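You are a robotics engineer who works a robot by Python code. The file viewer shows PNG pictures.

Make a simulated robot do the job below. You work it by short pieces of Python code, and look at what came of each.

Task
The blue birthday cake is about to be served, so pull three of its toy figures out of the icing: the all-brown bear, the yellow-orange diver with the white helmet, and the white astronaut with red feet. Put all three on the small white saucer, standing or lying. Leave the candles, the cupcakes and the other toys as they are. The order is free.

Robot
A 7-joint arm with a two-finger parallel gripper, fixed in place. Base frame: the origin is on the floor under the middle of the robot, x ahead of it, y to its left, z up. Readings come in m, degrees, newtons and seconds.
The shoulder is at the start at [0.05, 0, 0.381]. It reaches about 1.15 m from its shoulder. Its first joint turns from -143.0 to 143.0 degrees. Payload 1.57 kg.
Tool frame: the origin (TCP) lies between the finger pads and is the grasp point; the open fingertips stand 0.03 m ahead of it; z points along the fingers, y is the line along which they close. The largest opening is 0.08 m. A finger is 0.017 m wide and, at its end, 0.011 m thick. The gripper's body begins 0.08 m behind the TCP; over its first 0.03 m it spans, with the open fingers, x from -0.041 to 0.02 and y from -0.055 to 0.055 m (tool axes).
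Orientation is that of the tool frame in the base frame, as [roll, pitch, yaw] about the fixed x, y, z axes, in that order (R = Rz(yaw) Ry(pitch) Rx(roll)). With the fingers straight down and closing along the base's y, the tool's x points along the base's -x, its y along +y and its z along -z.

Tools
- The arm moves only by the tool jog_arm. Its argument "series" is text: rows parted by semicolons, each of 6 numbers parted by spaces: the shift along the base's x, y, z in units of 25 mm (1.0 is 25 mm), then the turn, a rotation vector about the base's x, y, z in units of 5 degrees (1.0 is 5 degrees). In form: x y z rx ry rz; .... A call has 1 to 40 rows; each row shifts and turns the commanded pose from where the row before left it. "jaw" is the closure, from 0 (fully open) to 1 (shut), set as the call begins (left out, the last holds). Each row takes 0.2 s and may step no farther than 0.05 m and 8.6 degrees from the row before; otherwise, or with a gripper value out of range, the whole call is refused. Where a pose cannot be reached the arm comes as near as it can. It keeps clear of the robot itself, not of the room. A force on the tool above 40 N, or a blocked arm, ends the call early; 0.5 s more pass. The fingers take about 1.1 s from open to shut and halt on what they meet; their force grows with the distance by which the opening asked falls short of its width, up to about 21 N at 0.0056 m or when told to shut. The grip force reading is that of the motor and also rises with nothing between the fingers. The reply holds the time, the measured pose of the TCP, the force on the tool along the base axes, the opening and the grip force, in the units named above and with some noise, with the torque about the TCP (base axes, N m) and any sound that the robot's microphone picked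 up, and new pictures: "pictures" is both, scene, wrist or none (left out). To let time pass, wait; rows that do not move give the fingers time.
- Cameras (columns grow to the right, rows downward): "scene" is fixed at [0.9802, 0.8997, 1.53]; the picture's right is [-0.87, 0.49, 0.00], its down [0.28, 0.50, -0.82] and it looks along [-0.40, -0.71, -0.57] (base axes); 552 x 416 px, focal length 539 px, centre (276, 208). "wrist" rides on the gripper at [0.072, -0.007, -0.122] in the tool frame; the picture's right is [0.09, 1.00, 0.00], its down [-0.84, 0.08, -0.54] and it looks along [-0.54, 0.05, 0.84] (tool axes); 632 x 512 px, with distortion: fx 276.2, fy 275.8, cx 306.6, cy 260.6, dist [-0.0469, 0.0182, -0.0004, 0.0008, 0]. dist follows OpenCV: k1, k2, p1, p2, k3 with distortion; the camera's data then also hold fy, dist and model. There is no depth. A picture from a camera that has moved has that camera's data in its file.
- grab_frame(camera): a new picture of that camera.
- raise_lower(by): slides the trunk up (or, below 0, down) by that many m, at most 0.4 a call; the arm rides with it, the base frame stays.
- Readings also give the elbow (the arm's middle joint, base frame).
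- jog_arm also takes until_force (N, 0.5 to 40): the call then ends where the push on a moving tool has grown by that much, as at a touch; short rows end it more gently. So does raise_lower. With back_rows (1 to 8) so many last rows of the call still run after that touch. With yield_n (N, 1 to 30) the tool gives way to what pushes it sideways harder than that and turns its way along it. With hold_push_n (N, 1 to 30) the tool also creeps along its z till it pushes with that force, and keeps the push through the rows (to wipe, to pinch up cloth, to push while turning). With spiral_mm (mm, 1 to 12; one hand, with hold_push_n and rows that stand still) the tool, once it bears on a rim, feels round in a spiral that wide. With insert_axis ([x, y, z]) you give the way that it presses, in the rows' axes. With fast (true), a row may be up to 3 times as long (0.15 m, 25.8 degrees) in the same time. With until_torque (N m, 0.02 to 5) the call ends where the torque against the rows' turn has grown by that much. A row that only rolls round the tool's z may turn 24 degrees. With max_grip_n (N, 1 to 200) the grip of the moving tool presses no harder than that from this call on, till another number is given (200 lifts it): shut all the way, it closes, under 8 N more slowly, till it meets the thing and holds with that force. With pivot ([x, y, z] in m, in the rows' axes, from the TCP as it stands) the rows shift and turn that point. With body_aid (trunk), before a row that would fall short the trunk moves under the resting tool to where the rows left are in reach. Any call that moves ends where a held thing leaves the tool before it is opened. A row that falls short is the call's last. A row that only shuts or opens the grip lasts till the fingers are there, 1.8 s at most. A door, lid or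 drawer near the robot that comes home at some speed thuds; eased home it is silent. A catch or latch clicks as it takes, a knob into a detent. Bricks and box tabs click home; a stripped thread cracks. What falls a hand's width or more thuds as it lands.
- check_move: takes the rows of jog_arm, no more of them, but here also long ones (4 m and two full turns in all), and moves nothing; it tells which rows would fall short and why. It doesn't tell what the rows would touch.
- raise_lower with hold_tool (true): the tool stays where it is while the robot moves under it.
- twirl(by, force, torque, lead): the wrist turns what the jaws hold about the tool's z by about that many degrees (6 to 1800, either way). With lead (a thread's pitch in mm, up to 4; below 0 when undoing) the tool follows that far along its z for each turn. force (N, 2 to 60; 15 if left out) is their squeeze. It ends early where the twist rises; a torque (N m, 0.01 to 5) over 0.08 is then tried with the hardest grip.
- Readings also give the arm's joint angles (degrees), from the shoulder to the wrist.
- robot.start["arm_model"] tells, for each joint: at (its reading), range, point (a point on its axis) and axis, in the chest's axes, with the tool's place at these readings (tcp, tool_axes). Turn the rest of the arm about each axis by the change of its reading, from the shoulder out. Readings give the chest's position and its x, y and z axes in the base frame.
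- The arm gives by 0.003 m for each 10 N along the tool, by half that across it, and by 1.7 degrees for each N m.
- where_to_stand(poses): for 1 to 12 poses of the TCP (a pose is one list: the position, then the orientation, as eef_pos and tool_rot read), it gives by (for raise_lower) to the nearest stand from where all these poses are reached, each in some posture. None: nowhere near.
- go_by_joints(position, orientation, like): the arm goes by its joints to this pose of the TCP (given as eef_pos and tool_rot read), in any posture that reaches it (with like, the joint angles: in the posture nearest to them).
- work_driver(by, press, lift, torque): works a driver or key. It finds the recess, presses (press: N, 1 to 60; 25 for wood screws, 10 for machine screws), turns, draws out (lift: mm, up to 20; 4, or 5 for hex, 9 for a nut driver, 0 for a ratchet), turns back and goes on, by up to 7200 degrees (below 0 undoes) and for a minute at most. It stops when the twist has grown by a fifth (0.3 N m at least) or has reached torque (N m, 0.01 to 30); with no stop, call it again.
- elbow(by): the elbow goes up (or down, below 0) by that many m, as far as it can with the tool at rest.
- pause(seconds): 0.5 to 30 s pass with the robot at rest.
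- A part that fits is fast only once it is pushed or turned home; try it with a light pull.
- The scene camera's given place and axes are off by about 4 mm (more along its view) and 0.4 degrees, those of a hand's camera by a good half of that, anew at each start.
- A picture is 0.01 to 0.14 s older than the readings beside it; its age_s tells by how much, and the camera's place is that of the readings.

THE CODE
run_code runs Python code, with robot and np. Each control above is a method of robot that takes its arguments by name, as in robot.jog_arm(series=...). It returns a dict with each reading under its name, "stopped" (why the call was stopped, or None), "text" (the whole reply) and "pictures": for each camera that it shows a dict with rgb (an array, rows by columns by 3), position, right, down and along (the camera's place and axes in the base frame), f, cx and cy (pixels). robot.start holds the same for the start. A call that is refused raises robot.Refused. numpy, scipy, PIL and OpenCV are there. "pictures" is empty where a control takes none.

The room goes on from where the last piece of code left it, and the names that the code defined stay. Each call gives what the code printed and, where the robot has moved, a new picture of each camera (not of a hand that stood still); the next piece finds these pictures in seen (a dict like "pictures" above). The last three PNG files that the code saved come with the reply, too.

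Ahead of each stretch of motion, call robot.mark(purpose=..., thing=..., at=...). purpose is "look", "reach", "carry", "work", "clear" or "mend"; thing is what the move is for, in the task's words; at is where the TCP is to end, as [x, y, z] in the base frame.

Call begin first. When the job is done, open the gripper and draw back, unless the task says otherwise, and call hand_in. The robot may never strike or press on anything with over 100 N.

Request:
begin()

```text
The code runs in /workdir/runs/start0.
t: 0.0
eef_pos: [0.3934, -0.0579, 0.7374]
tool_rot: [180.0, 0.0, 180.0]
force: [-0.6, 0.2, 0.3]
moment: [0.01, -0.01, -0.01]
width: 0.0799
gripper_force: 0.2
joint angles: [-4.5, -1.3, 7.3, 18.8, -15.4, 36.1, 0.6]
elbow: [0.1514, -0.0618, 0.9897]
trunk travel left (down, up): [-0.101, 0.109]
chest position: [0.0009, -0.0004, 0.466]
chest axes: [[1.0, 0.0, -0.0004], [0.0, 1.0, -0.0006], [0.0004, 0.0006, 1.0]]
at 0 s; pictures: scene, wrist
```

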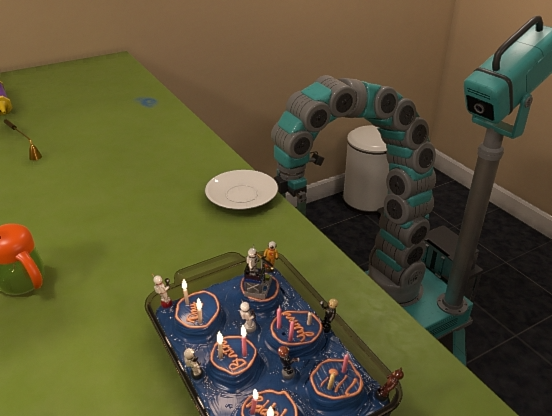

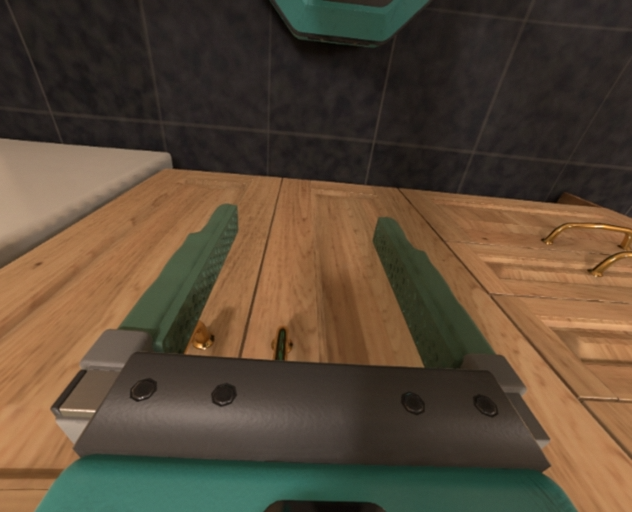

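```python
from PIL import Image
import cv2, json
s=robot.start
for k,v in s.items():
    if k!='pictures': print(k, v)
for c,p in s['pictures'].items():
    print(c,{k:v for k,v in p.items() if k!='rgb'})
im=Image.fromarray(s['pictures']['scene']['rgb'])
im.resize((552*3,416*3),Image.LANCZOS).save('a.png')
im.crop((130,225,430,416)).resize((300*5,191*5),Image.LANCZOS).save('b.png')
```

```text
stopped None
text t: 0.0
eef_pos: [0.3934, -0.0579, 0.7374]
tool_rot: [180.0, 0.0, 180.0]
force: [-0.6, 0.2, 0.3]
moment: [0.01, -0.01, -0.01]
width: 0.0799
gripper_force: 0.2
joint angles: [-4.5, -1.3, 7.3, 18.8, -15.4, 36.1, 0.6]
elbow: [0.1514, -0.0618, 0.9897]
trunk travel left (down, up): [-0.101, 0.109]
chest position: [0.0009, -0.0004, 0.466]
chest axes: [[1.0, 0.0, -0.0004], [0.0, 1.0, -0.0006], [0.0004, 0.0006, 1.0]]
t 0.0
eef_pos [0.3934, -0.0579, 0.7374]
tool_rot [180.0, 0.0, 180.0]
force [-0.6, 0.2, 0.3]
moment [0.01, -0.01, -0.01]
width 0.0799
gripper_force 0.2
joint angles [-4.5, -1.3, 7.3, 18.8, -15.4, 36.1, 0.6]
elbow [0.1514, -0.0618, 0.9897]
trunk travel left (down, up) [-0.101, 0.109]
chest position [0.0009, -0.0004, 0.466]
chest axes [[1.0, 0.0, -0.0004], [0.0, 1.0, -0.0006], [0.0004, 0.0006, 1.0]]
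arm_model {'at': [-4.52, -1.25, 7.32, 18.75, -15.39, 36.09, 0.63], 'range': [[-141.0, 141.0], [-24.0, 37.0], [-36.0, 36.0], [-17.0, 37.0], [-164.0, 164.0], [-39.0, 39.0], [-172.0, 172.0]], 'point': [[0.0498, -0.0002, -0.0847], [0.045, -0.0007, 0.1441], [0.0363, -0.0107, 0.2872], [0.152, -0.0618, 0.5245], [0.2204, -0.0612, 0.5471], [0.3913, -0.0594, 0.4867], [0.3913, -0.0594, 0.4267]], 'axis': [[0.0004, 0.0006, -1.0], [-0.2365, 2.9907, 0.0017], [1.9894, 0.1572, 0.1322], [-0.3717, 3.8522, 1.0111], [0.9495, 0.0093, 0.3137], [-0.0301, 2.9998, 0.0024], [0.0, 0.0008, -1.0]], 'slides': [False, False, False, False, False, False, False], 'tcp': [0.3913, -0.0592, 0.2717], 'tool_axes': [[-1.0, 0.001, 0.0], [0.001, 1.0, 0.0008], [0.0, 0.0008, -1.0]]}
scene {'position': array([0.9802, 0.8997, 1.53  ]), 'right': array([-0.8698,  0.4934,  0.    ]), 'down': array([ 0.2821,  0.4973, -0.8204]), 'along': array([-0.4048, -0.7136, -0.5718]), 'f': 539.3, 'cx': 276.0, 'cy': 208.0, 'age_s': 0.081}
wrist {'position': array([ 0.3175, -0.066 ,  0.8572]), 'right': array([-0.0906,  0.9958, -0.0014]), 'down': array([0.8374, 0.077 , 0.5411]), 'along': array([ 0.539 ,  0.0478, -0.8409]), 'f': 276.2, 'cx': 306.6, 'cy': 260.6, 'fy': 275.8, 'dist': array([-0.0469,  0.0182, -0.0004,  0.0008,  0.    ]), 'model': 'radial', 'age_s': 0.015}
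at 0 s; pictures: a.png, b.png
```

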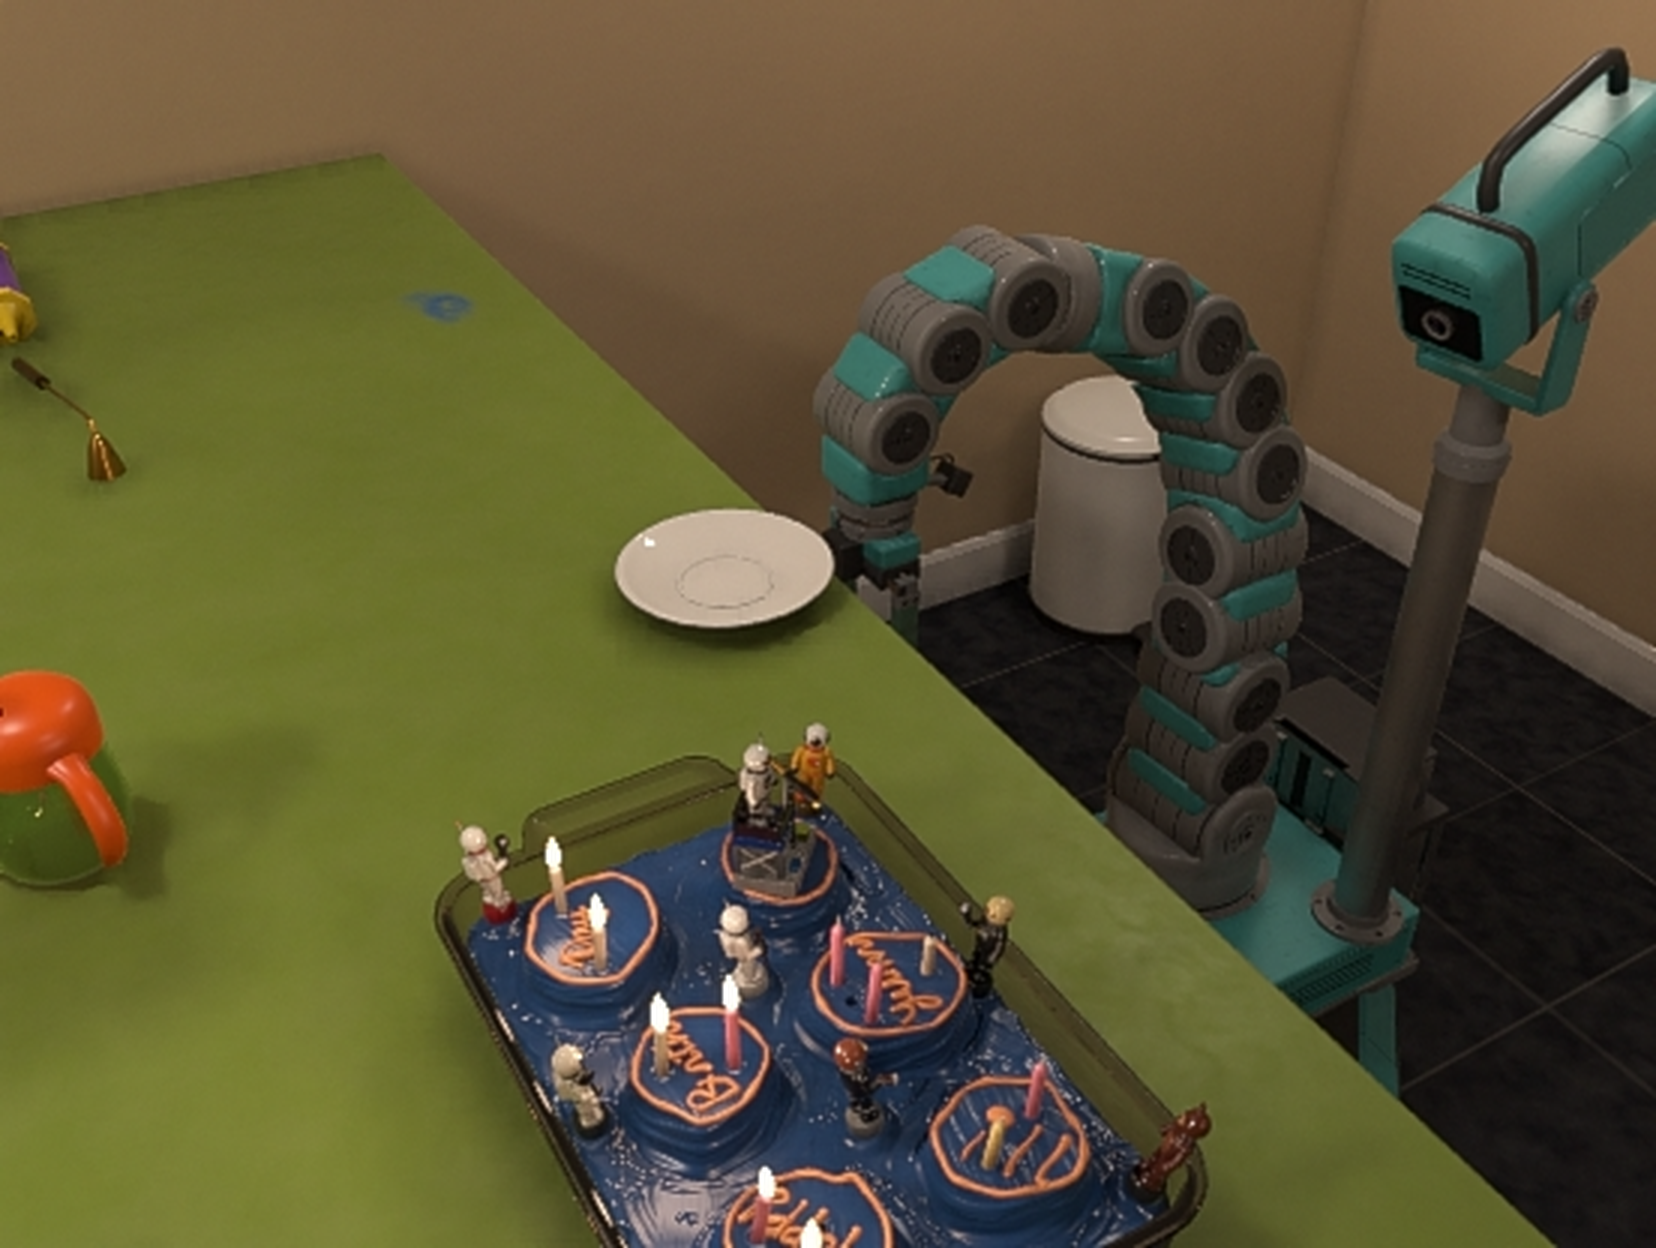

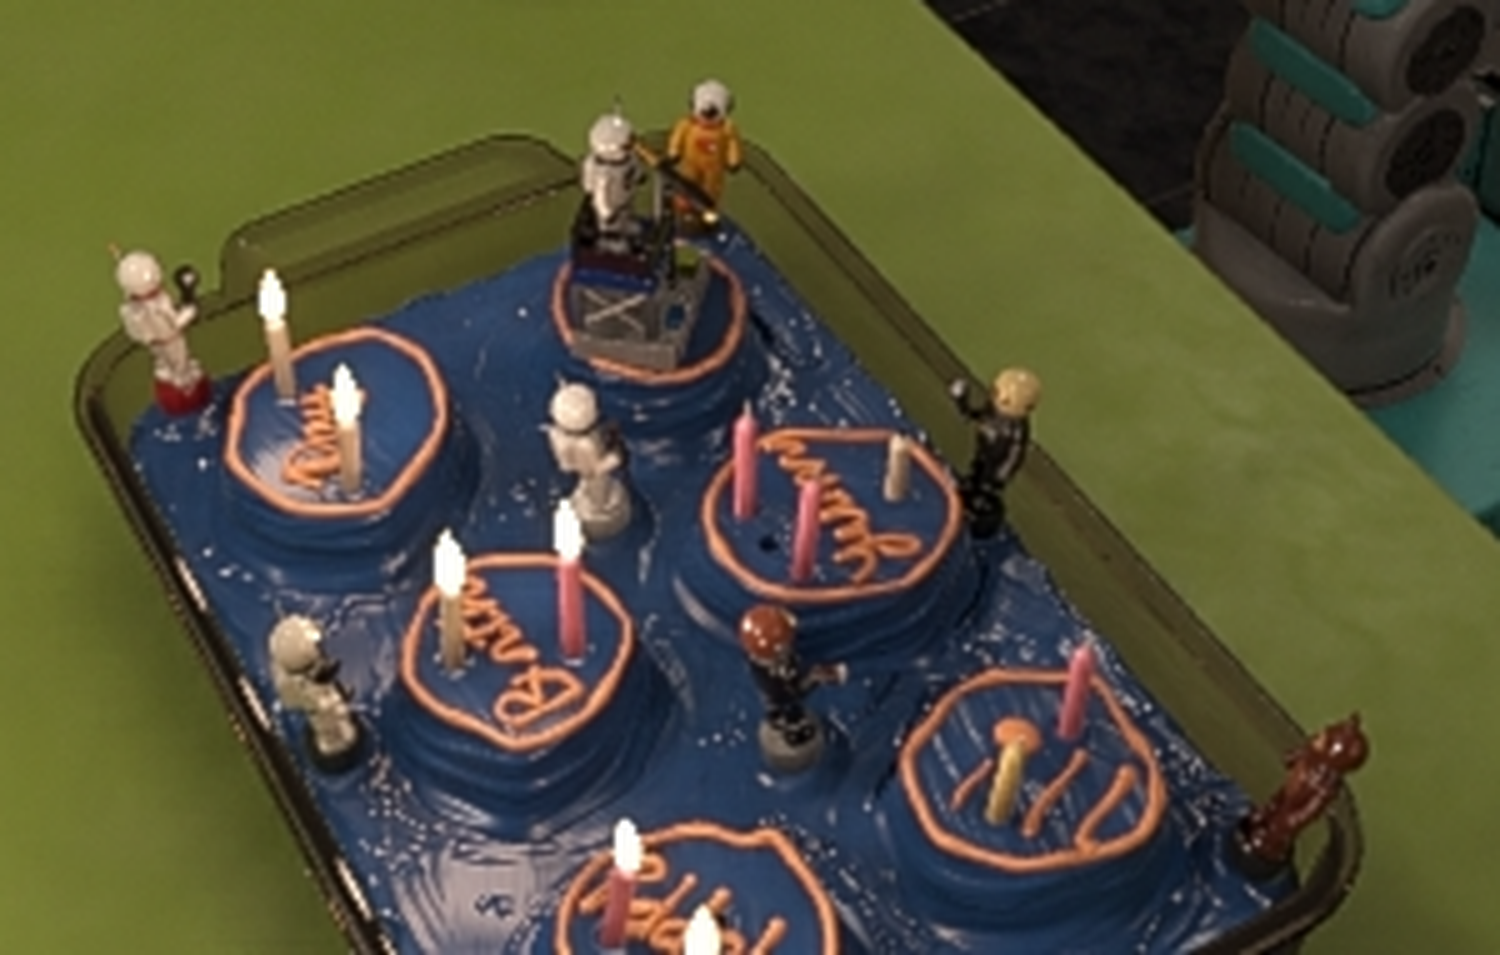

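```python
from scipy.spatial.transform import Rotation as Rot
def ray(p,u,v):
    if 'dist' in p and p['dist'] is not None:
        K=np.array([[p['f'],0,p['cx']],[0,p['fy'],p['cy']],[0,0,1]])
        x,y=cv2.undistortPoints(np.array([[[u,v]]],float),K,np.array(p['dist']))[0,0]
    else:
        x,y=(u-p['cx'])/p['f'],(v-p['cy'])/p['f']
    d=np.array(p['along'])+x*np.array(p['right'])+y*np.array(p['down'])
    return np.array(p['position']),d/np.linalg.norm(d)
def onz(p,u,v,z):
    o,d=ray(p,u,v); return o+d*(z-o[2])/d[2]
def proj(p,P):
    P=np.atleast_2d(np.array(P,float))-np.array(p['position'])
    c=np.stack([P@p['right'],P@p['down'],P@p['along']],1)
    if 'dist' in p and p['dist'] is not None:
        K=np.array([[p['f'],0,p['cx']],[0,p['fy'],p['cy']],[0,0,1]])
        return cv2.projectPoints(c,np.zeros(3),np.zeros(3),K,np.array(p['dist']))[0][:,0]
    return np.stack([p['cx']+p['f']*c[:,0]/c[:,2],p['cy']+p['f']*c[:,1]/c[:,2]],1)
def tri(obs):
    A=np.zeros((3,3));b=np.zeros(3);rs=[]
    for p,u,v in obs:
        o,d=ray(p,u,v);M=np.eye(3)-np.outer(d,d);A+=M;b+=M@o;rs.append((o,M))
    X=np.linalg.solve(A,b)
    return X,[round(float(np.linalg.norm(M@(X-o))),4) for o,M in rs]
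np.set_printoptions(precision=4,suppress=True)
r=robot.grab_frame(camera='scene'); print(r.keys(), r.get('text'))
fr=[r['pictures']['scene']['rgb'].astype(float)]
for i in range(5):
    r=robot.grab_frame(camera='scene'); fr.append(r['pictures']['scene']['rgb'].astype(float))
print(r['text'])
S0=dict(s['pictures']['scene']); S0['rgb']=np.mean(fr,0).round().astype(np.uint8)
W0=s['pictures']['wrist']
for u,v in [(170,168),(282,178),(400,188),(560,203)]:
    print('floor',onz(W0,u,v,0),onz(W0,u,v,0.1))
for z in (0.85,0.9,0.95):
    print(z,'edge',onz(S0,127,51,z),onz(S0,306,218,z),onz(S0,517,415,z))
    print('  saucer',onz(S0,241.5,189.5,z+.02),np.linalg.norm(onz(S0,205,191,z+.02)-onz(S0,278,188,z+.02)))
    for n,(u,v) in dict(astro=(166,305),diver=(270,269),bear=(382,397)).items(): print('  ',n,onz(S0,u,v,z+.03))
def crop(p,box,k,name):
    im=Image.fromarray(p['rgb']).crop(box).resize(((box[2]-box[0])*k,(box[3]-box[1])*k),Image.BICUBIC); im.save(name); return im
crop(S0,(230,230,300,310),14,'a.png');crop(S0,(140,265,220,335),14,'b.png');crop(S0,(350,350,420,416),14,'c.png')
```

```text
dict_keys(['stopped', 'text', 'taken', 'pictures']) taken
taken
floor [ 0.5677 -0.4667  0.    ] [ 0.5385 -0.4199  0.1   ]
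floor [ 0.5697 -0.1211  0.    ] [ 0.5403 -0.1147  0.1   ]
floor [0.5666 0.253  0.    ] [0.5375 0.2158 0.1   ]
floor [ 0.563   0.8008 -0.    ] [0.5344 0.6997 0.1   ]
0.85 edge [ 0.4766 -1.1317  0.85  ] [0.4613 0.1155 0.85  ] [0.4547 0.6679 0.85  ]
  saucer [ 0.5446 -0.0256  0.87  ] 0.1641492181854659
   astro [0.8206 0.2448 0.88  ]
   diver [0.625  0.2514 0.88  ]
   bear [0.6195 0.5651 0.88  ]
0.9 edge [ 0.5136 -0.9823  0.9   ] [0.4994 0.1732 0.9   ] [0.4934 0.685  0.9   ]
  saucer [0.5776 0.0445 0.92  ] 0.15171367135323363
   astro [0.8329 0.2952 0.93  ]
   diver [0.6523 0.3013 0.93  ]
   bear [0.6472 0.5908 0.93  ]
0.95 edge [ 0.5506 -0.833   0.95  ] [0.5376 0.2309 0.95  ] [0.532 0.702 0.95 ]
  saucer [0.6106 0.1146 0.97  ] 0.13927812452100144
   astro [0.8451 0.3455 0.98  ]
   diver [0.6796 0.3512 0.98  ]
   bear [0.675  0.6166 0.98  ]
at 0 s; pictures: a.png, b.png, c.png
```

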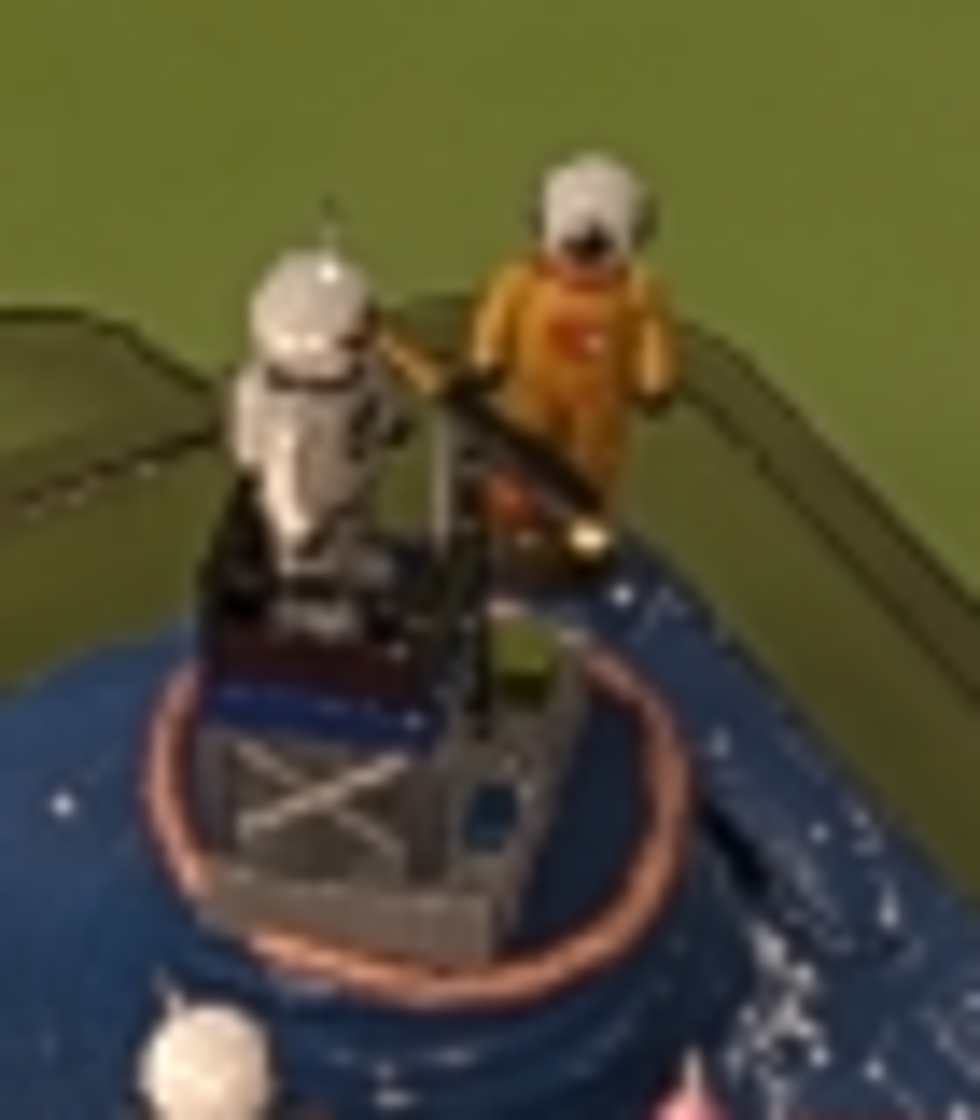

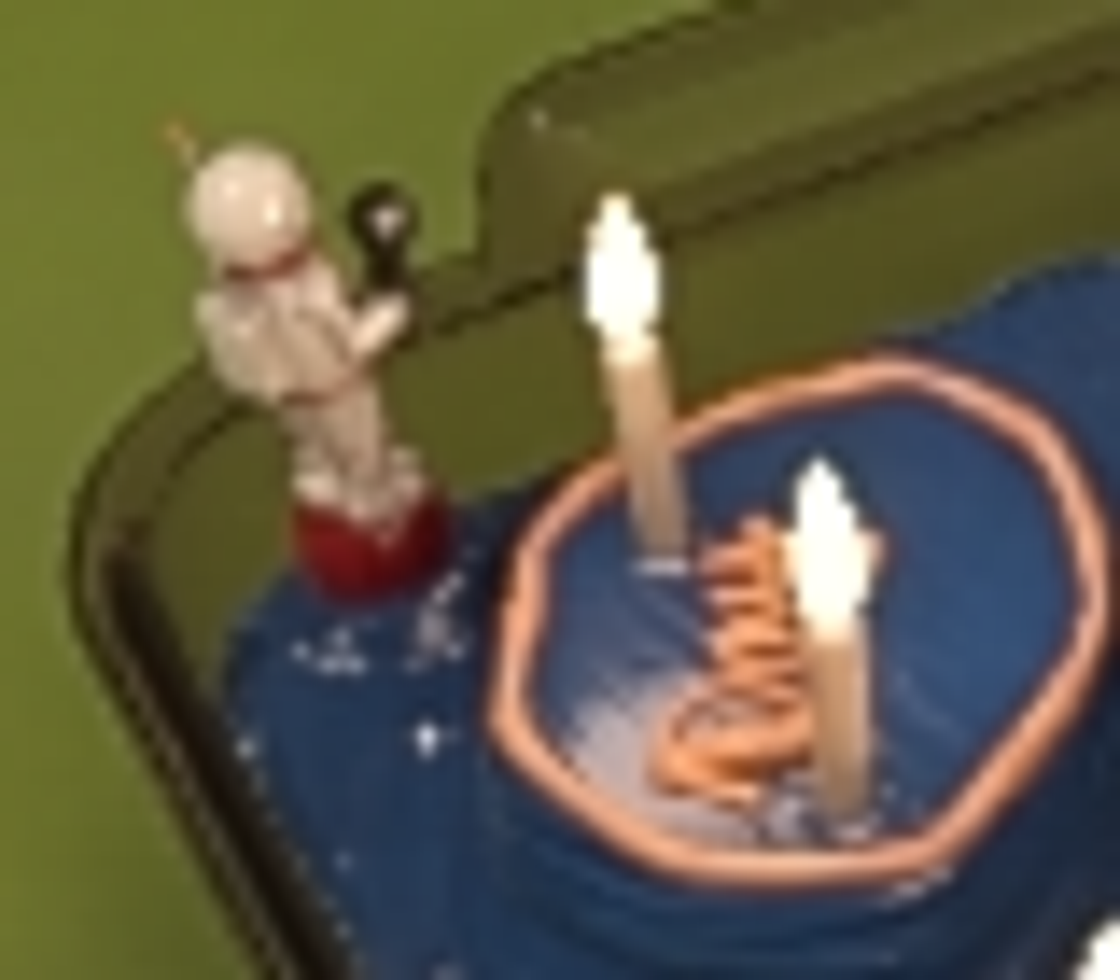

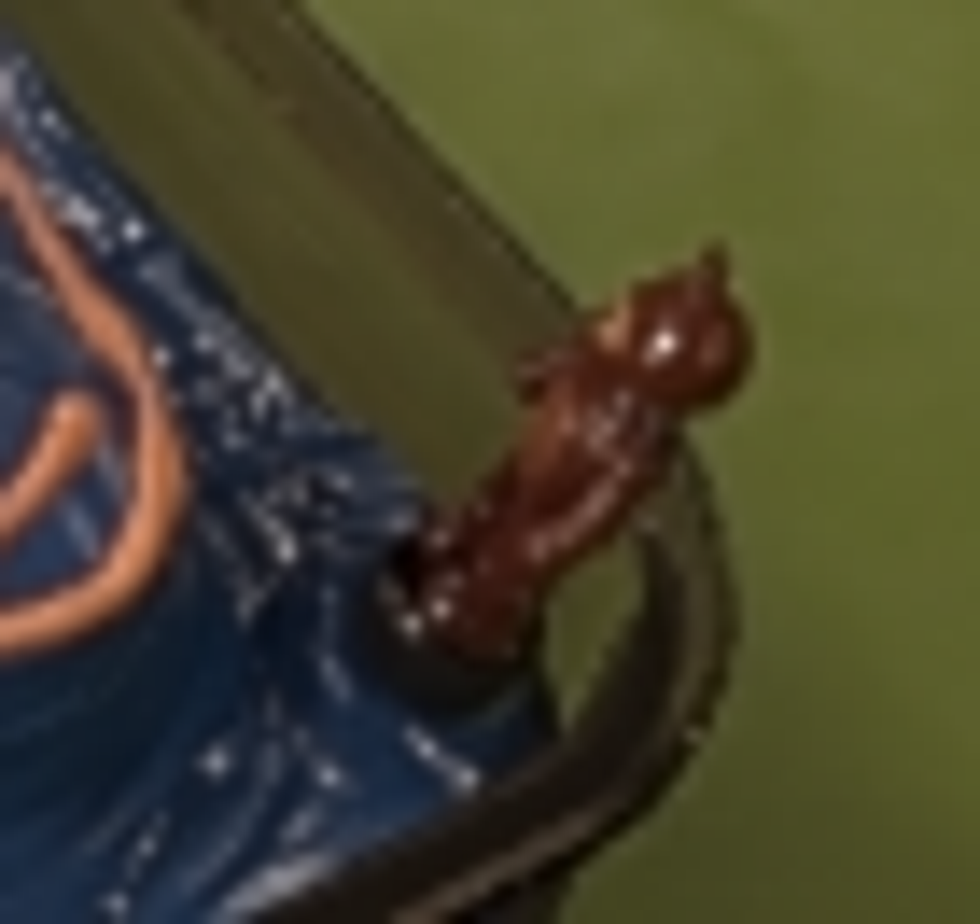

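```python
Rdown=Rot.from_euler('xyz',[180,0,180],degrees=True)
def Rtool(az,tilt,spin=0):
    # fingers lean outward (towards azimuth az) by tilt from straight down; spin about the tool z
    return Rot.from_euler('z',az,degrees=True)*Rot.from_euler('y',-tilt,degrees=True)*Rdown*Rot.from_euler('z',spin,degrees=True)
def eul(R): return [float(x) for x in R.as_euler('xyz',degrees=True)]
print(Rtool(0,30).as_matrix())
T=dict(bear=(0.64,0.595,0.975),diver=(0.652,0.30,0.975),astro=(0.835,0.295,0.975),saucer=(0.578,0.045,0.95))
for n,P in T.items():
    az=np.degrees(np.arctan2(P[1],P[0]-0.05))
    for tilt in (0,15,30,45,60,75):
        out=[]
        for dz in (0,0.05,0.10):
            r=robot.where_to_stand(poses=[[P[0],P[1],P[2]+dz]+eul(Rtool(az,tilt))])
            out.append(r.get('by',r['text']))
        print(n,round(az),tilt,out)
print(r)
```

```text
[[-0.866  0.     0.5  ]
 [ 0.     1.     0.   ]
 [-0.5    0.    -0.866]]
bear 45 0 [None, None, None]
bear 45 15 [None, None, None]
bear 45 30 [None, None, None]
bear 45 45 [None, None, None]
bear 45 60 [None, None, None]
bear 45 75 [0.1, 0.1, None]
diver 26 0 [None, None, None]
diver 26 15 [None, None, None]
diver 26 30 [None, None, None]
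diver 26 45 [0.1, None, None]
diver 26 60 [0.1, 0.1, 0.1]
diver 26 75 [0.1, 0.1, 0.1]
astro 21 0 [None, None, None]
astro 21 15 [None, None, None]
astro 21 30 [None, None, None]
astro 21 45 [None, None, None]
astro 21 60 [None, None, None]
astro 21 75 [0.1, 0.1, None]
saucer 5 0 [None, None, None]
saucer 5 15 [None, None, None]
saucer 5 30 [0.1, 0.1, None]
saucer 5 45 [0.1, 0.1, 0.1]
saucer 5 60 [0.1, 0.1, 0.1]
saucer 5 75 [0.0, 0.0, 0.1]
{'stopped': None, 'text': 'by: 0.1', 'by': 0.1, 'pictures': {}}
at 0 s; pictures: scene, wrist
```

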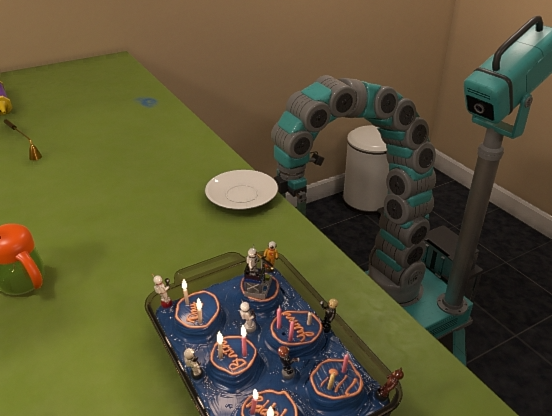

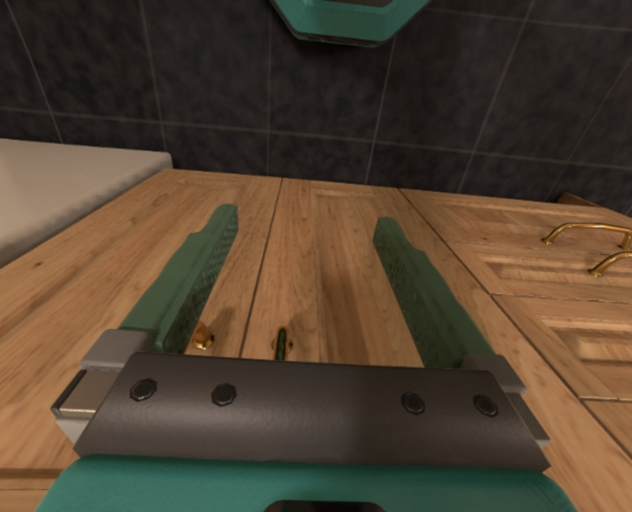

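```python
from scipy.optimize import least_squares
am=s['arm_model']; q0=np.array(am['at']); rng=np.array(am['range'])
def Rx(a): c,s_=np.cos(a),np.sin(a); return np.array([[1,0,0],[0,c,-s_],[0,s_,c]])
def Ry(a): c,s_=np.cos(a),np.sin(a); return np.array([[c,0,s_],[0,1,0],[-s_,0,c]])
def Rz(a): c,s_=np.cos(a),np.sin(a); return np.array([[c,-s_,0],[s_,c,0],[0,0,1]])
def fk(q,L,chz=0.466):
    q=np.radians(q); p=np.array([0.0507,-0.0006,chz-0.0847]); R=Rz(-q[0]); pts=[p.copy()]; key=[p.copy()]
    def adv(d):
        nonlocal p; p=p+R[:,2]*d; pts.append(p.copy())
    adv(L[0]); R=R@Ry(q[1]); adv(L[1]); R=R@Ry(q[1]); adv(L[1]); R=R@Ry(q[1]); key.append(p)
    adv(L[2]); R=R@Rx(q[2]); adv(L[3]); R=R@Rx(q[2]); key.append(p)
    adv(L[4]); R=R@Ry(q[3])
    for i in range(3): adv(L[5]); R=R@Ry(q[3])
    key.append(p)
    adv(L[6]); R=R@Rz(q[4]); key.append(p)
    adv(L[7]); R=R@Ry(q[5])
    for i in range(2): adv(L[8]); R=R@Ry(q[5])
    key.append(p)
    adv(0.06); R=R@Rz(q[6]); key.append(p); adv(0.155)
    return p,R,np.array(pts),np.array(key)
Cax=np.array(s['chest axes']).T; Cp=np.array(s['chest position'])
Pk=np.array(am['point'])@Cax.T+Cp
res=least_squares(lambda L:(fk(q0,L)[3]-Pk).ravel(),np.full(9,0.07)); L=res.x
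print(L,np.abs(res.fun).max()); p,R,pts,key=fk(q0,L); print(p,R); print(pts)
print(proj(S0,pts)*3)
```

```text
[0.0831 0.0729 0.0714 0.0726 0.0721 0.0719 0.072  0.0632 0.072 ] 5.082000000000014e-05
[ 0.3923 -0.0595  0.7376] [[-1.      0.001  -0.0005]
 [ 0.001   1.      0.0002]
 [ 0.0005  0.0002 -1.    ]]
[[ 0.0507 -0.0006  0.3813]
 [ 0.0507 -0.0006  0.4644]
 [ 0.0491 -0.0007  0.5373]
 [ 0.0459 -0.001   0.6101]
 [ 0.0413 -0.0013  0.6813]
 [ 0.0373 -0.0109  0.7532]
 [ 0.0342 -0.0295  0.8228]
 [ 0.0543 -0.0451  0.8901]
 [ 0.0954 -0.0564  0.948 ]
 [ 0.1531 -0.0619  0.9905]
 [ 0.2215 -0.0612  1.013 ]
 [ 0.2815 -0.0606  1.0328]
 [ 0.35   -0.06    1.0108]
 [ 0.3924 -0.0595  0.9526]
 [ 0.3924 -0.0595  0.8926]
 [ 0.3923 -0.0595  0.7376]]
[[1179.7394  848.4651]
 [1190.0067  787.2579]
 [1200.6853  730.0126]
 [1213.117   669.2259]
 [1227.1197  606.0783]
 [1234.5399  534.5911]
 [1234.4612  458.0633]
 [1215.8353  388.3774]
 [1179.0057  332.2875]
 [1126.0712  296.7458]
 [1061.2722  287.7402]
 [1000.9445  279.3561]
 [ 925.6241  324.4075]
 [ 877.0705  405.5557]
 [ 875.7986  473.2595]
 [ 872.8064  632.5276]]
at 0 s; pictures: none, as the robot has not moved
```

```python
L=np.array([0.085,0.072,0.072,0.072,0.072,0.072,0.072,0.063,0.072]); print(fk(q0,L)[0])
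CH=0.466+0.105
def ik(P,R,qi,chz=None,w=1e-5):
    chz=CH if chz is None else chz
    Rm=R.as_matrix(); qi=np.clip(qi,rng[:,0]+1e-3,rng[:,1]-1e-3)
    sc=np.array([1,3,2,4,1,3,1])
    def f(q):
        p,Rq,_,_=fk(q,L,chz)
        return np.r_[p-P,0.2*Rot.from_matrix(Rq@Rm.T).as_rotvec(),w*(q-qi)*sc]
    r=least_squares(f,qi,bounds=(rng[:,0],rng[:,1]),max_nfev=60)
    return r.x,np.linalg.norm(r.fun[:6])
import time; t0=time.time()
for n,P in T.items():
    az=np.degrees(np.arctan2(P[1],P[0]-0.05))
    for tilt in (45,60,70,80,90):
        for dz in (0,0.06):
            o=[]
            for qi in ([-az,5,0,10,10,20,165],[-az,5,0,10,160,-20,20]):
                q,e=ik(np.array(P)+[0,0,dz],Rtool(az,tilt,180),np.array(qi,float))
                o.append((q.round().astype(int).tolist(),round(e,4)))
            if min(x[1] for x in o)<0.01: print(n,tilt,dz,o)
print(time.time()-t0)
```

```text
[ 0.3923 -0.0594  0.7377]
bear 70 0 [([-75, 15, 16, 1, -16, 17, 172], np.float64(0.0)), ([-71, 15, 14, 3, 164, -16, -6], np.float64(0.0))]
bear 80 0 [([-27, 11, -11, 11, 27, 7, 172], np.float64(0.002)), ([-57, 12, 7, 11, 164, -6, 5], np.float64(0.0))]
bear 80 0.06 [([-74, 15, 15, 2, -15, 14, 172], np.float64(0.0)), ([-73, 14, 15, 2, 164, -14, -7], np.float64(0.0005))]
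bear 90 0 [([-48, 11, 2, 15, 11, -1, 167], np.float64(0.0)), ([-41, 11, -3, 15, 164, 1, 21], np.float64(0.0))]
bear 90 0.06 [([-29, 12, -10, 10, 24, 4, 172], np.float64(0.0004)), ([-55, 12, 6, 11, 164, -4, 6], np.float64(0.0))]
diver 45 0 [([7, 6, -14, 8, 38, 25, 172], np.float64(0.0149)), ([-42, 9, 7, 7, 164, -26, 1], np.float64(0.0))]
diver 45 0.06 [([-47, 15, 8, -6, -15, 37, 172], np.float64(0.0082)), ([-47, 14, 8, -4, 164, -35, -6], np.float64(0.007))]
diver 60 0 [([-15, 4, -6, 16, 20, 15, 172], np.float64(0.0)), ([-36, 4, 5, 16, 164, -15, 7], np.float64(0.0))]
diver 60 0.06 [([18, 4, -18, 8, 52, 21, 172], np.float64(0.0007)), ([-39, 6, 6, 11, 164, -19, 4], np.float64(0.0))]
diver 70 0 [([-22, 3, -3, 20, 13, 7, 172], np.float64(0.0)), ([-33, 3, 5, 20, 158, -8, 14], np.float64(0.0))]
diver 70 0.06 [([-17, 3, -5, 16, 18, 12, 172], np.float64(0.0)), ([-36, 3, 5, 16, 162, -12, 8], np.float64(0.0))]
diver 80 0 [([-26, 2, 0, 23, 13, 0, 168], np.float64(0.0)), ([-27, 2, 0, 23, 160, 0, 20], np.float64(0.0))]
diver 80 0.06 [([-23, 2, -2, 20, 14, 5, 170], np.float64(0.0)), ([-32, 2, 3, 20, 157, -5, 17], np.float64(0.0))]
diver 90 0 [([-29, 1, 3, 26, 7, -6, 169], np.float64(0.0)), ([-20, 1, -7, 26, 164, 7, 30], np.float64(0.0))]
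diver 90 0.06 [([-28, 1, 1, 23, 11, -2, 167], np.float64(0.0)), ([-24, 1, -2, 23, 164, 2, 20], np.float64(0.0))]
astro 70 0 [([-51, 15, 16, 1, -16, 17, 172], np.float64(0.0)), ([-47, 15, 14, 3, 164, -16, -6], np.float64(0.0001))]
astro 80 0 [([-2, 11, -11, 11, 26, 7, 172], np.float64(0.0021)), ([-32, 12, 7, 11, 164, -6, 5], np.float64(0.0))]
astro 80 0.06 [([-49, 15, 15, 2, -15, 14, 172], np.float64(0.0)), ([-49, 14, 15, 2, 164, -14, -7], np.float64(0.0007))]
astro 90 0 [([-23, 11, 2, 15, 11, -1, 167], np.float64(0.0)), ([-16, 11, -3, 15, 164, 1, 21], np.float64(0.0))]
astro 90 0.06 [([-5, 12, -10, 10, 24, 4, 172], np.float64(0.0004)), ([-30, 12, 6, 11, 164, -4, 6], np.float64(0.0))]
saucer 45 0 [([5, -1, -5, 19, 16, 21, 172], np.float64(0.0)), ([-15, -1, 5, 19, 163, -21, 8], np.float64(0.0))]
saucer 45 0.06 [([13, 0, -7, 14, 22, 26, 172], np.float64(0.0)), ([-18, 1, 5, 14, 164, -25, 6], np.float64(0.0))]
saucer 60 0 [([-1, -4, -3, 25, 13, 11, 171], np.float64(0.0)), ([-12, -4, 4, 25, 158, -11, 15], np.float64(0.0))]
saucer 60 0.06 [([2, -3, -3, 21, 14, 15, 172], np.float64(0.0)), ([-14, -3, 4, 21, 162, -15, 11], np.float64(0.0))]
saucer 70 0 [([-3, -5, -2, 28, 14, 5, 168], np.float64(0.0)), ([-8, -5, 2, 28, 157, -5, 19], np.float64(0.0))]
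saucer 70 0.06 [([-1, -5, -2, 25, 14, 9, 170], np.float64(0.0)), ([-11, -5, 4, 25, 158, -9, 16], np.float64(0.0))]
saucer 80 0 [([-5, -6, 1, 31, 11, -2, 168], np.float64(0.0)), ([-4, -6, -1, 31, 163, 2, 19], np.float64(0.0))]
saucer 80 0.06 [([-4, -6, -1, 28, 14, 2, 168], np.float64(0.0)), ([-6, -6, 1, 28, 158, -2, 20], np.float64(0.0))]
saucer 90 0 [([-6, -6, 3, 34, 6, -9, 170], np.float64(0.0)), ([-3, -6, -9, 34, 164, 10, 31], np.float64(0.0))]
saucer 90 0.06 [([-6, -6, 2, 31, 9, -5, 168], np.float64(0.0)), ([-3, -6, -3, 31, 164, 5, 21], np.float64(0.0))]
2.50435209274292
at 0 s; pictures: none, as the robot has not moved
```

```python
from scipy.interpolate import CubicSpline, PchipInterpolator
robot.mark(purpose='reach',thing='yellow-orange diver with the white helmet',at=[0.64,0.29,0.975])
r=robot.raise_lower(by=0.105); print(r['text']); last=r
cmdP=np.array(r['eef_pos']); cmdR=Rot.from_euler('xyz',r['tool_rot'],degrees=True)
def path(wps,n,ts=None,ease=0.7):
    # wps: rows of x y z az tilt spin
    wps=np.array(wps,float)
    if ts is None:
        d=np.linalg.norm(np.diff(wps[:,:3],axis=0),axis=1)+0.001*np.linalg.norm(np.diff(wps[:,3:],axis=0),axis=1)
        ts=np.r_[0,np.cumsum(d)]/d.sum()
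    f=PchipInterpolator(ts,wps)
    u=np.arange(1,n+1)/n; u=(1-ease)*u+ease*(3*u**2-2*u**3)
    return [(w[:3],Rtool(*w[3:])) for w in f(u)]
def rows(ps,P=None,R=None):
    P=cmdP if P is None else P; R=cmdR if R is None else R
    out=[];mx=[0,0]
    for p,r_ in ps:
        d=(p-P)/0.025; w=np.degrees((r_*R.inv()).as_rotvec())/5
        mx=[max(mx[0],np.linalg.norm(d)*.025),max(mx[1],np.linalg.norm(w)*5)]
        out.append(' '.join('%.4f'%x for x in np.r_[d,w])); P,R=p,r_
    print('rows',len(out),'max step %.4f m %.2f deg'%tuple(mx))
    return '; '.join(out)
def sim(ps,q=None,every=2):
    q=np.array(last['joint angles']) if q is None else q; chz=last['chest position'][2]
    for i,(p,r_) in enumerate(ps):
        q,e=ik(p,r_,q,chz)
        if i%every==0 or i==len(ps)-1: print(i,p,'tip',p+r_.apply([0,0,.03]),'cam',p+r_.apply([.072,-.007,-.122]),q.round(),round(e,4))
    return q
ps=path([[*cmdP,0,0,0],[0.405,-0.02,0.95,6,25,55],[0.445,0.08,1.04,22,55,125],[0.525,0.195,1.05,40,72,180]],30,ts=[0,.32,.68,1],ease=0.5)
sim(ps); ser=rows(ps); print(robot.check_move(series=ser)['text'])
```

```text
t: 1.8
eef_pos: [0.3923, -0.0584, 0.8413]
tool_rot: [-179.9, -0.1, 180.0]
force: [0.7, 0.0, 0.4]
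moment: [0.01, -0.02, -0.01]
width: 0.0799
gripper_force: 0.2
joint angles: [-4.5, -1.3, 7.3, 18.7, -15.3, 36.1, 0.6]
elbow: [0.1521, -0.0585, 1.0945]
trunk travel left (down, up): [-0.206, 0.004]
chest position: [0.0, 0.0004, 0.5695]
chest axes: [[1.0, 0.0, -0.0004], [0.0, 1.0, -0.0006], [0.0004, 0.0006, 1.0]]
0 [ 0.3925 -0.0575  0.8483] tip [ 0.3932 -0.0575  0.8183] cam [ 0.3173 -0.0609  0.9685] [ -4.  -1.   7.  19. -15.  36.   3.] 0.0
2 [ 0.3933 -0.0542  0.8653] tip [ 0.3958 -0.0542  0.8354] cam [ 0.311  -0.049   0.9807] [ -3.  -2.   6.  18. -13.  36.  10.] 0.0
4 [ 0.395  -0.0487  0.8856] tip [ 0.3998 -0.0486  0.856 ] cam [ 0.3058 -0.0331  0.9948] [ -2.  -2.   5.  18. -10.  35.  17.] 0.0
6 [ 0.3977 -0.0406  0.908 ] tip [ 0.4051 -0.0403  0.879 ] cam [ 0.3029 -0.014   1.0101] [-1. -3.  4. 18. -7. 34. 27.] 0.0
8 [ 0.4015 -0.03    0.9314] tip [ 0.4117 -0.0292  0.9032] cam [0.3032 0.0073 1.0266] [ 1. -4.  3. 18. -4. 33. 37.] 0.0
10 [ 0.406  -0.0173  0.9546] tip [ 0.4192 -0.0158  0.9277] cam [0.3065 0.0291 1.0444] [ 3. -4.  2. 18.  1. 32. 49.] 0.0
12 [0.4122 0.0005 0.98  ] tip [0.4284 0.0031 0.9549] cam [0.3128 0.0522 1.067 ] [ 5. -5.  1. 18.  6. 30. 61.] 0.0
14 [0.4206 0.0233 1.0055] tip [0.4397 0.0277 0.9828] cam [0.3218 0.0745 1.0934] [ 6. -6.  0. 19. 12. 28. 74.] 0.0
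16 [0.4309 0.0491 1.0266] tip [0.4522 0.0556 1.0065] cam [0.3325 0.0931 1.1187] [ 8. -6. -0. 19. 19. 26. 86.] 0.0
18 [0.4426 0.075  1.0389] tip [0.4652 0.0838 1.0213] cam [0.345  0.1066 1.1368] [ 8. -7. -1. 20. 26. 24. 96.] 0.0
20 [0.456  0.1001 1.0432] tip [0.4793 0.111  1.0277] cam [0.3602 0.1157 1.1465] [  7.  -7.  -1.  21.  33.  21. 104.] 0.0
22 [0.4722 0.125  1.0463] tip [0.4955 0.138  1.0327] cam [0.379  0.1226 1.1532] [  6.  -7.  -2.  22.  40.  20. 111.] 0.0
24 [0.4892 0.1487 1.0484] tip [0.5123 0.1636 1.0364] cam [0.4    0.1282 1.1568] [  4.  -6.  -2.  22.  46.  18. 116.] 0.0
26 [0.5054 0.17   1.0495] tip [0.528  0.1865 1.0389] cam [0.4212 0.1333 1.1577] [  2.  -5.  -2.  23.  51.  17. 120.] 0.0
28 [0.5193 0.1878 1.05  ] tip [0.5414 0.2056 1.0403] cam [0.4405 0.138  1.1569] [ -0.  -4.  -2.  23.  54.  17. 124.] 0.0
29 [0.525 0.195 1.05 ] tip [0.5469 0.2133 1.0407] cam [0.4487 0.1401 1.1562] [ -1.  -4.  -1.  22.  56.  16. 125.] 0.0
rows 30 max step 0.0179 m 7.88 deg
every row is in reach
at 2 s; pictures: scene, wrist
```

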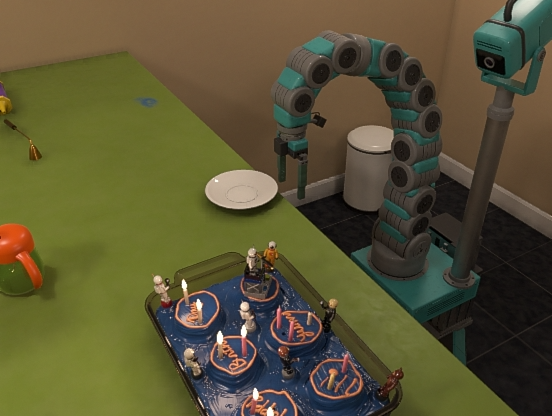

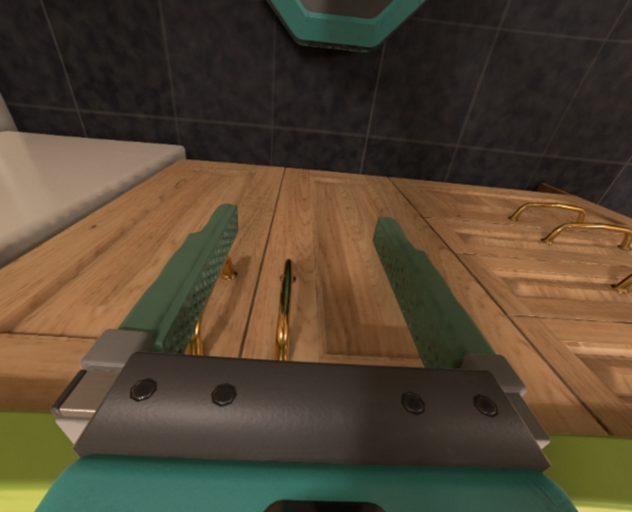

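```python
W1=seen['wrist']
for u,v in [(20,411),(600,435)]:
    o,d=ray(W1,u,v)
    print([o+d*(x-o[0])/d[0] for x in (0.46,0.48,0.5,0.52,0.54)])
print(tri([(W0,545,242),(W1,513,219)]),tri([(W0,596,272),(W1,549,239)]))
```

```text
[array([ 0.46  , -0.1898,  0.8943]), array([ 0.48  , -0.2074,  0.8847]), array([ 0.5  , -0.225,  0.875]), array([ 0.52  , -0.2425,  0.8654]), array([ 0.54  , -0.2601,  0.8557])]
[array([0.46  , 0.104 , 0.8923]), array([0.48  , 0.1281, 0.8824]), array([0.5   , 0.1522, 0.8725]), array([0.52  , 0.1763, 0.8626]), array([0.54  , 0.2004, 0.8526])]
(array([0.536 , 0.4388, 0.3765]), [0.001, 0.001]) (array([0.5236, 0.4229, 0.5013]), [0.0014, 0.0014])
at 2 s; pictures: none, as the robot has not moved
```

```python
def go(ps,**kw):
    global cmdP,cmdR,last
    ser=rows(ps)
    r=robot.jog_arm(series=ser,**kw); last=r; print(r['text'])
    Rm=Rot.from_euler('xyz',r['tool_rot'],degrees=True)
    if r['stopped']: cmdP=np.array(r['eef_pos']); cmdR=Rm
    else: cmdP,cmdR=ps[-1]
    print('err',np.array(r['eef_pos'])-cmdP,np.degrees((Rm*cmdR.inv()).as_rotvec()))
    return r
r=go(ps)
print(fk(r['joint angles'],L,r['chest position'][2])[0])
```

```text
rows 30 max step 0.0179 m 7.88 deg
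t: 8.7
eef_pos: [0.5238, 0.1948, 1.0499]
tool_rot: [179.6, -72.0, 40.1]
force: [0.1, -0.7, 0.1]
moment: [-0.02, 0.03, 0.0]
width: 0.0799
gripper_force: 0.1
joint angles: [-1.2, -4.1, -1.0, 22.6, 54.6, 16.1, 125.3]
elbow: [0.1023, 0.0125, 1.0958]
joints allow a turn about the tool's z of: [50.0, -360.0]
trunk travel left (down, up): [-0.206, 0.004]
chest position: [-0.0001, 0.0008, 0.5695]
chest axes: [[1.0, 0.0, -0.0002], [0.0, 1.0, -0.0012], [0.0002, 0.0012, 1.0]]
err [-0.0012 -0.0002 -0.0001] [-0.0946 -0.0795 -0.2804]
[0.5235 0.1919 1.0499]
at 9 s; pictures: scene, wrist
```

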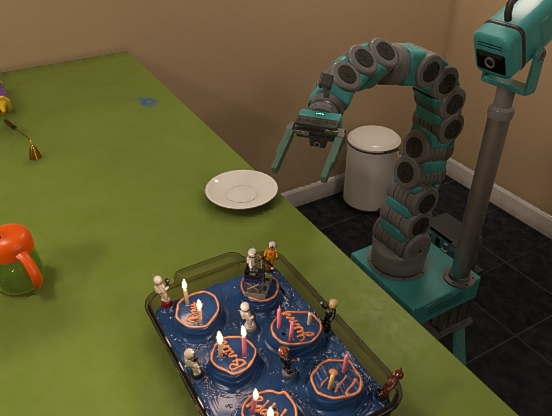

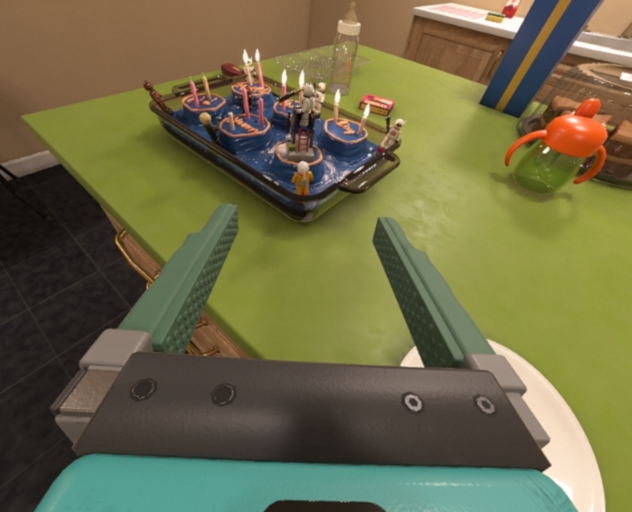

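```python
def avg(cam,n=5):
    fs=[robot.grab_frame(camera=cam)['pictures'][cam] for i in range(n)]
    p=dict(fs[-1]); p['rgb']=np.mean([f['rgb'].astype(float) for f in fs],0).round().astype(np.uint8)
    for k in ('position','right','down','along'): p[k]=np.mean([f[k] for f in fs],0)
    return p
from PIL import ImageDraw
def crop(p,box,k,name,pts=None,step=10,gam=0.8):
    a=(255*(p['rgb']/255.)**gam).astype(np.uint8)
    im=Image.fromarray(a).crop(box).resize(((box[2]-box[0])*k,(box[3]-box[1])*k),Image.BICUBIC); d=ImageDraw.Draw(im)
    for u in range(-(-box[0]//step)*step,box[2],step):
        x=(u-box[0]+.5)*k; d.line([x,0,x,10],fill='yellow'); d.text((x+2,10),str(u),fill='yellow')
    for v in range(-(-box[1]//step)*step,box[3],step):
        y=(v-box[1]+.5)*k; d.line([0,y,10,y],fill='yellow'); d.text((12,y-4),str(v),fill='yellow')
    if pts is not None:
        for u,v in proj(p,pts):
            x,y=(u-box[0]+.5)*k,(v-box[1]+.5)*k; d.ellipse([x-2,y-2,x+2,y+2],fill='cyan')
    im.save(name)
W2=avg('wrist'); S2=avg('scene')
print({k:v for k,v in W2.items() if k!='rgb'})
crop(W2,(270,70,420,225),8,'a.png'); crop(W2,(130,40,290,170),8,'b.png'); crop(S2,(195,100,355,220),8,'c.png')
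```

```text
{'position': array([0.4474, 0.1395, 1.155 ]), 'right': array([ 0.6588, -0.7466,  0.092 ]), 'down': array([-0.5432, -0.5567, -0.6286]), 'along': array([ 0.5205,  0.3642, -0.7723]), 'f': 276.2, 'cx': 306.6, 'cy': 260.6, 'fy': 275.8, 'dist': array([-0.0469,  0.0182, -0.0004,  0.0008,  0.    ]), 'model': 'radial', 'age_s': 0.039}
at 9 s; pictures: a.png, b.png, c.png
```

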